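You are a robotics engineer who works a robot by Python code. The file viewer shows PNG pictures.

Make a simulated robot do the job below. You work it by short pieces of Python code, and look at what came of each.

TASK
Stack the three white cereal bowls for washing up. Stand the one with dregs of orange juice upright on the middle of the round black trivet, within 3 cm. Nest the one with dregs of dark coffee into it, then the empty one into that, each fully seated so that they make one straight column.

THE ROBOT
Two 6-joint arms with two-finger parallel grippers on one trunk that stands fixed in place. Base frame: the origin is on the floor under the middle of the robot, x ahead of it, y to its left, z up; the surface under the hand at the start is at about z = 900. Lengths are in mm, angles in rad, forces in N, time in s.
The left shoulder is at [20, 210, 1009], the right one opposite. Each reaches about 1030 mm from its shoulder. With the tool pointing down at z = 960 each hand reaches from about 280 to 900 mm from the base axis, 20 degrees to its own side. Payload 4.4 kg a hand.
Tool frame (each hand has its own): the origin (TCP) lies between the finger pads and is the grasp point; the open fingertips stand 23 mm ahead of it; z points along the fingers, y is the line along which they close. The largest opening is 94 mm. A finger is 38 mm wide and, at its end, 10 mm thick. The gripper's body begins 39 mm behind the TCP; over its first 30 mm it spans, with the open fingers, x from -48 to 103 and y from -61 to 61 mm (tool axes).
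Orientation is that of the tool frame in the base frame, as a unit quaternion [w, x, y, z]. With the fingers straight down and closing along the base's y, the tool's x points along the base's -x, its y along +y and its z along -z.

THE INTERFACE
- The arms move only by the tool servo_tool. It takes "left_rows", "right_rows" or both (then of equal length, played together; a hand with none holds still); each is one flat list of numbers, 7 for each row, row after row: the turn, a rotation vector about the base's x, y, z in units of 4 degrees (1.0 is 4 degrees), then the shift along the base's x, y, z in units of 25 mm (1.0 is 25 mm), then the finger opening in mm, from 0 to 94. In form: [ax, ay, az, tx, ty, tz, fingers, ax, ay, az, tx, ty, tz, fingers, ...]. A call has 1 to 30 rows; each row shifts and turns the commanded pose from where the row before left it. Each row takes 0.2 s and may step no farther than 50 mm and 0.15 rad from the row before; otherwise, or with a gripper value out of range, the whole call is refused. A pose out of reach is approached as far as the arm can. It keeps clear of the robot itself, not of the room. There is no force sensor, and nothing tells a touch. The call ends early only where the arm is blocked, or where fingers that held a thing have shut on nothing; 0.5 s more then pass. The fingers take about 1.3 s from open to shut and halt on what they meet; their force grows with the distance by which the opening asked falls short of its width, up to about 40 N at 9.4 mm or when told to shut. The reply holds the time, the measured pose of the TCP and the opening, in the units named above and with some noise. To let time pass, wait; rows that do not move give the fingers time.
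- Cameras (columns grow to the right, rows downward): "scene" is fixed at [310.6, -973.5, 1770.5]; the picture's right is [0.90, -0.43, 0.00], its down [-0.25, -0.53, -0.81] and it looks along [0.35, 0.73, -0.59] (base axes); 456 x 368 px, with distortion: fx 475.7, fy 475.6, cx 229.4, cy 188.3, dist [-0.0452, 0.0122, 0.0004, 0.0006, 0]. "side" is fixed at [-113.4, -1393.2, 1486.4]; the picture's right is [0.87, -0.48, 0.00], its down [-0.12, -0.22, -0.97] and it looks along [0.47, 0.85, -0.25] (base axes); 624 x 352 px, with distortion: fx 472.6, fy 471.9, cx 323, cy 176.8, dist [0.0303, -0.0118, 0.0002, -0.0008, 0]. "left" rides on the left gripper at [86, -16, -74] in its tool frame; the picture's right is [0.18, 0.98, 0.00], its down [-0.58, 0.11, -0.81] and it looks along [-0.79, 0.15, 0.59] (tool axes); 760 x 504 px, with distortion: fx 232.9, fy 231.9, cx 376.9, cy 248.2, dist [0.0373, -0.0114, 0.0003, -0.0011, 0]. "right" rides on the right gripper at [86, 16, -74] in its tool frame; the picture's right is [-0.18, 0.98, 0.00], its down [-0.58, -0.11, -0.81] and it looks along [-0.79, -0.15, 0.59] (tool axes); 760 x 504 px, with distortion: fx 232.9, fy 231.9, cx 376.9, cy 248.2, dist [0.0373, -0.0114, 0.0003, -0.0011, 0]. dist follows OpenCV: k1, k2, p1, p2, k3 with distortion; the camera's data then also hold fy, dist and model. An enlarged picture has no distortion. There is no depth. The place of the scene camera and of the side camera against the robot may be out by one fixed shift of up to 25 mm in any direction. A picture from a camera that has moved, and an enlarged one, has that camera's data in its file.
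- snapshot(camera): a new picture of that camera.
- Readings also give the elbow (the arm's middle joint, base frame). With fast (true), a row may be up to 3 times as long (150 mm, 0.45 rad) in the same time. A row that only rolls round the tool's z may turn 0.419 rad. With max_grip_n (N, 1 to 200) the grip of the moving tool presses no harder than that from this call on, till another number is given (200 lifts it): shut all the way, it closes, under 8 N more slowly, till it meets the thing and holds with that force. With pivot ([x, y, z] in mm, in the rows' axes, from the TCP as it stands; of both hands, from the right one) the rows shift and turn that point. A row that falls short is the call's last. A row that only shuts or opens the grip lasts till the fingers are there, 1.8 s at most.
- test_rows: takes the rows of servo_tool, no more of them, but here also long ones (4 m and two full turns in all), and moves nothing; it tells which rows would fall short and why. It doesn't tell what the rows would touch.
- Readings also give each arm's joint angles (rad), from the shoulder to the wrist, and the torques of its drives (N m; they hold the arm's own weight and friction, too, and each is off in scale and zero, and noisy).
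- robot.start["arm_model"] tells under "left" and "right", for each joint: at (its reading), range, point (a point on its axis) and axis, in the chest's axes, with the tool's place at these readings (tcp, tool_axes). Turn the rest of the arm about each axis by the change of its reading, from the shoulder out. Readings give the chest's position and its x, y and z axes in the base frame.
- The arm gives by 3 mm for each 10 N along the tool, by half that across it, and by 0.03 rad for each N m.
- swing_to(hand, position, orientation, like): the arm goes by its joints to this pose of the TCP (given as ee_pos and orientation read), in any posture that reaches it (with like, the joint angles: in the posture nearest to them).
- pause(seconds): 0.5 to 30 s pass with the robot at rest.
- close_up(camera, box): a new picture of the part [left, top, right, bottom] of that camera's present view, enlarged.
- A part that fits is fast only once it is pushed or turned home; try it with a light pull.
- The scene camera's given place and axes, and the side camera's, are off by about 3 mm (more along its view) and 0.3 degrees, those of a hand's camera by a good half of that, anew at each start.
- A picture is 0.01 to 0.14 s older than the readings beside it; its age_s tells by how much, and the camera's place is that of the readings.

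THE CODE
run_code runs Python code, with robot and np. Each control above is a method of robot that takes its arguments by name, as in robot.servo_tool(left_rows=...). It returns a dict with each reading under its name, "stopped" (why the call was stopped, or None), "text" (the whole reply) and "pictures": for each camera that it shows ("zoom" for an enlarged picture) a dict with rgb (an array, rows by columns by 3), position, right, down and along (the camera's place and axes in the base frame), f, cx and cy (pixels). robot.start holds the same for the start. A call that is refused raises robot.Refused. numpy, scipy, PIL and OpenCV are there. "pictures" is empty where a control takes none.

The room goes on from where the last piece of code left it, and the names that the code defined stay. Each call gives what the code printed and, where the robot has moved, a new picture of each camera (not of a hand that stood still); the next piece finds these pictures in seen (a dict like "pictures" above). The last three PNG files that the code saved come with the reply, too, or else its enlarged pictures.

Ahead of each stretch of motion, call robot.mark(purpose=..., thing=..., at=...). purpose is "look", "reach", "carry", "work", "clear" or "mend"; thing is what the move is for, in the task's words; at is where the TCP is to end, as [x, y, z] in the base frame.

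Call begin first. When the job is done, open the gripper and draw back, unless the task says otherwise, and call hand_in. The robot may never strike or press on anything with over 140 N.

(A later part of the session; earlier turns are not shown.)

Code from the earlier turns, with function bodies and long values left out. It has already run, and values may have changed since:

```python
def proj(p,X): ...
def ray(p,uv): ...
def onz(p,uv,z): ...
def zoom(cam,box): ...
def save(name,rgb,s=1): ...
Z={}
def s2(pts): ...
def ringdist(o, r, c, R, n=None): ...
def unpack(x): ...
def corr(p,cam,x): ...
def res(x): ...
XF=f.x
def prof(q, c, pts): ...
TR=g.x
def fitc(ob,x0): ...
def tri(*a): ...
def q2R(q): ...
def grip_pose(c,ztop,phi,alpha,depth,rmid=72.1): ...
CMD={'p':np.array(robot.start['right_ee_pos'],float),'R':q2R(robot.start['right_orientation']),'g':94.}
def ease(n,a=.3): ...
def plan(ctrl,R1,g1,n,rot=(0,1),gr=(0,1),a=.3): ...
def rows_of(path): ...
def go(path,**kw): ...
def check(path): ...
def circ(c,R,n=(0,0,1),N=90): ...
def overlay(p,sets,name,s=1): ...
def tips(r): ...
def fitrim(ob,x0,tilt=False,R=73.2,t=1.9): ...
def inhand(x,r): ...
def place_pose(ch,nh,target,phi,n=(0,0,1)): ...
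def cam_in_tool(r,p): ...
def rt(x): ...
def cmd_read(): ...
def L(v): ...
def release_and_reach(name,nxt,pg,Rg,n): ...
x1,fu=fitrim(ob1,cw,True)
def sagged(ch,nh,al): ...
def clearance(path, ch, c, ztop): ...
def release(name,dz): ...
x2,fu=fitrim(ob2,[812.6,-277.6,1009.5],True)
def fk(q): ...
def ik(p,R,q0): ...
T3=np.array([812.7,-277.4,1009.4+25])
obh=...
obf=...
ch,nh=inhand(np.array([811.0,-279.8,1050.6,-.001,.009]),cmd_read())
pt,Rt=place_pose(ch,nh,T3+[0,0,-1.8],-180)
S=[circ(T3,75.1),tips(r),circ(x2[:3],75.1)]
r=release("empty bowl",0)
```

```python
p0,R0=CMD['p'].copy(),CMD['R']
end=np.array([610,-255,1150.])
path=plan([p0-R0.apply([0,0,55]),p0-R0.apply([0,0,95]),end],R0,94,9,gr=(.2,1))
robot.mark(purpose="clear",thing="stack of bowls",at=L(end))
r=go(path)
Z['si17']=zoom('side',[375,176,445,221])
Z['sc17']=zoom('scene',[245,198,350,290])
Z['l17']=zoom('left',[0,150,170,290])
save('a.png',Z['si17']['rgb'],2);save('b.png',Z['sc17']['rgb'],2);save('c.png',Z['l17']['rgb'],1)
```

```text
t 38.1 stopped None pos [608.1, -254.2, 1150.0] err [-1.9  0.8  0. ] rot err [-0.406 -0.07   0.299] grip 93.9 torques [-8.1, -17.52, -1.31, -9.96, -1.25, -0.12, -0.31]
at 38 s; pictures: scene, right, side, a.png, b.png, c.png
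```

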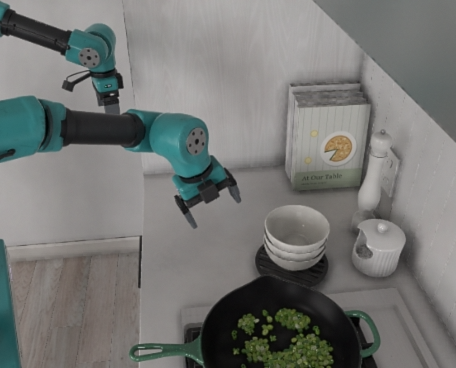

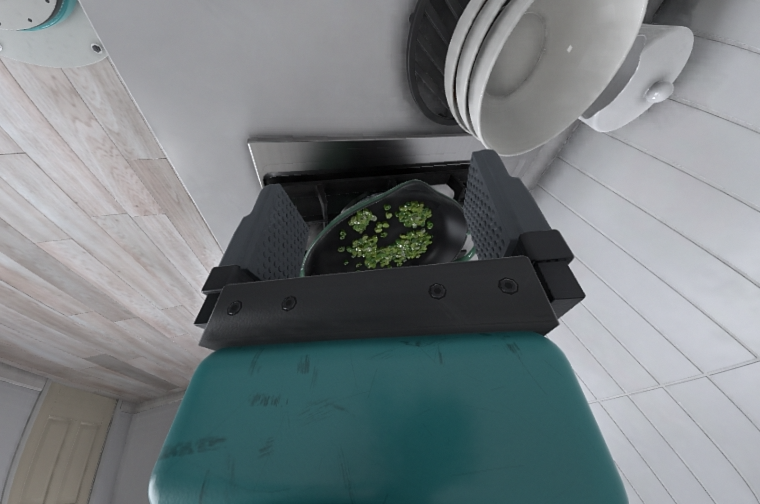

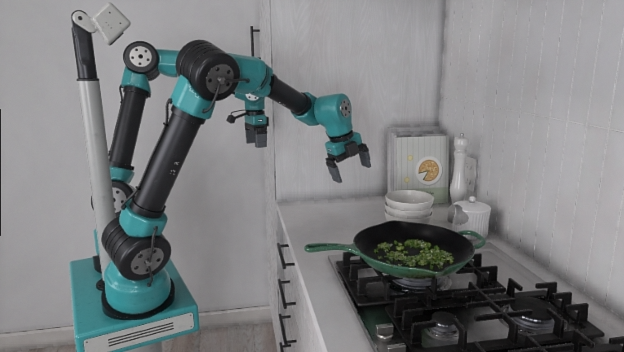

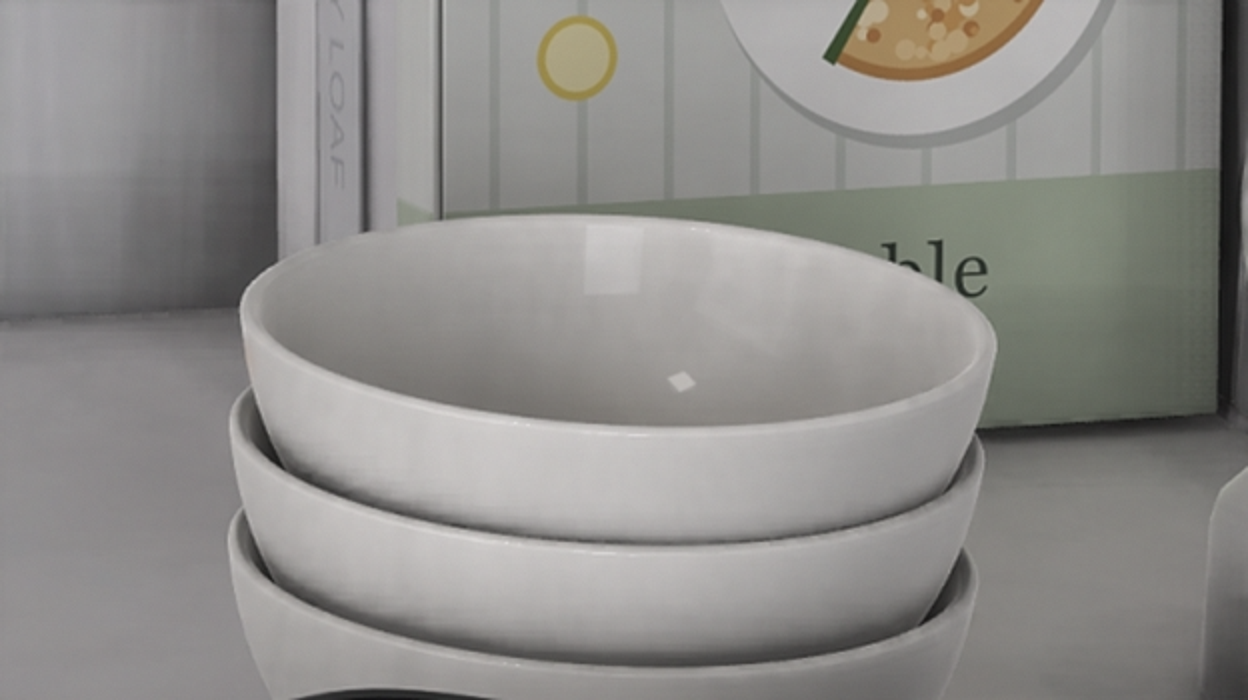

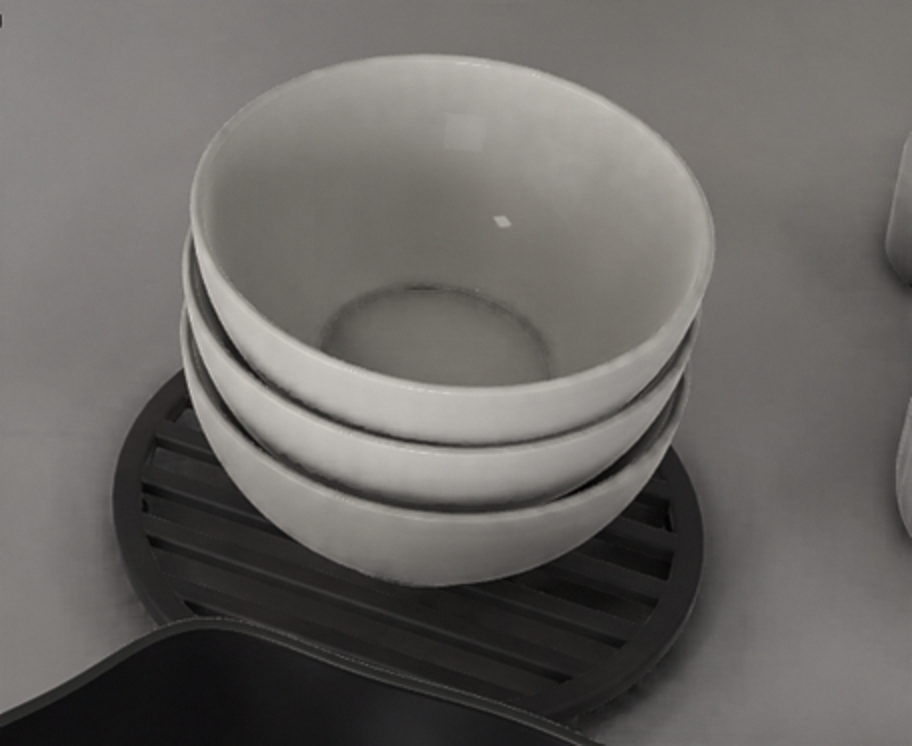

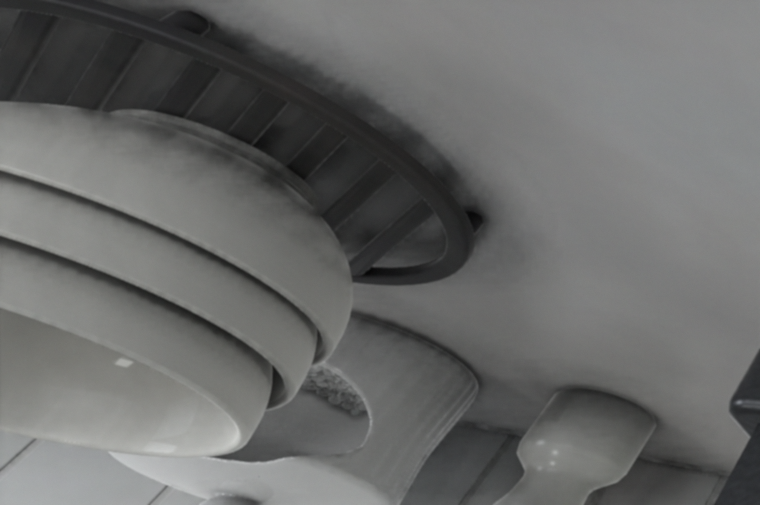

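```python
ob3=[(corr(Z['sc17'],'scene',XF),s2([(190,205),(203,155),(245,105),(320,68),(425,53),(520,65),(600,94),(665,141),(703,193),(714,245)]),s2([(322,351),(400,378),(480,386),(550,380)])),
(corr(Z['si17'],'side',XF),s2([(239,312),(262,273),(320,244),(440,220),(570,213),(700,220),(800,235),(900,263),(970,299),(997,345)]),s2([(430,401),(540,419),(680,426),(800,419)]))]
x3,fu=fitrim(ob3,T3,True)
for n,x in(('juice',x1),('coffee',x2),('empty',x3)):
    print(n,x[:3],'off trivet middle',np.linalg.norm(x[:2]-TR[:2]).round(1),'tilt deg',np.degrees(np.hypot(*x[3:])).round(2))
```

```text
juice [ 812.7   -277.64   984.427] off trivet middle 2.9 tilt deg 0.31
coffee [ 812.723 -277.317 1009.298] off trivet middle 2.7 tilt deg 0.24
empty [ 813.038 -278.995 1033.856] off trivet middle 4.3 tilt deg 0.3
at 38 s; pictures: none, as the robot has not moved
```

Request:
hand_in()

```text
Handed in.
```

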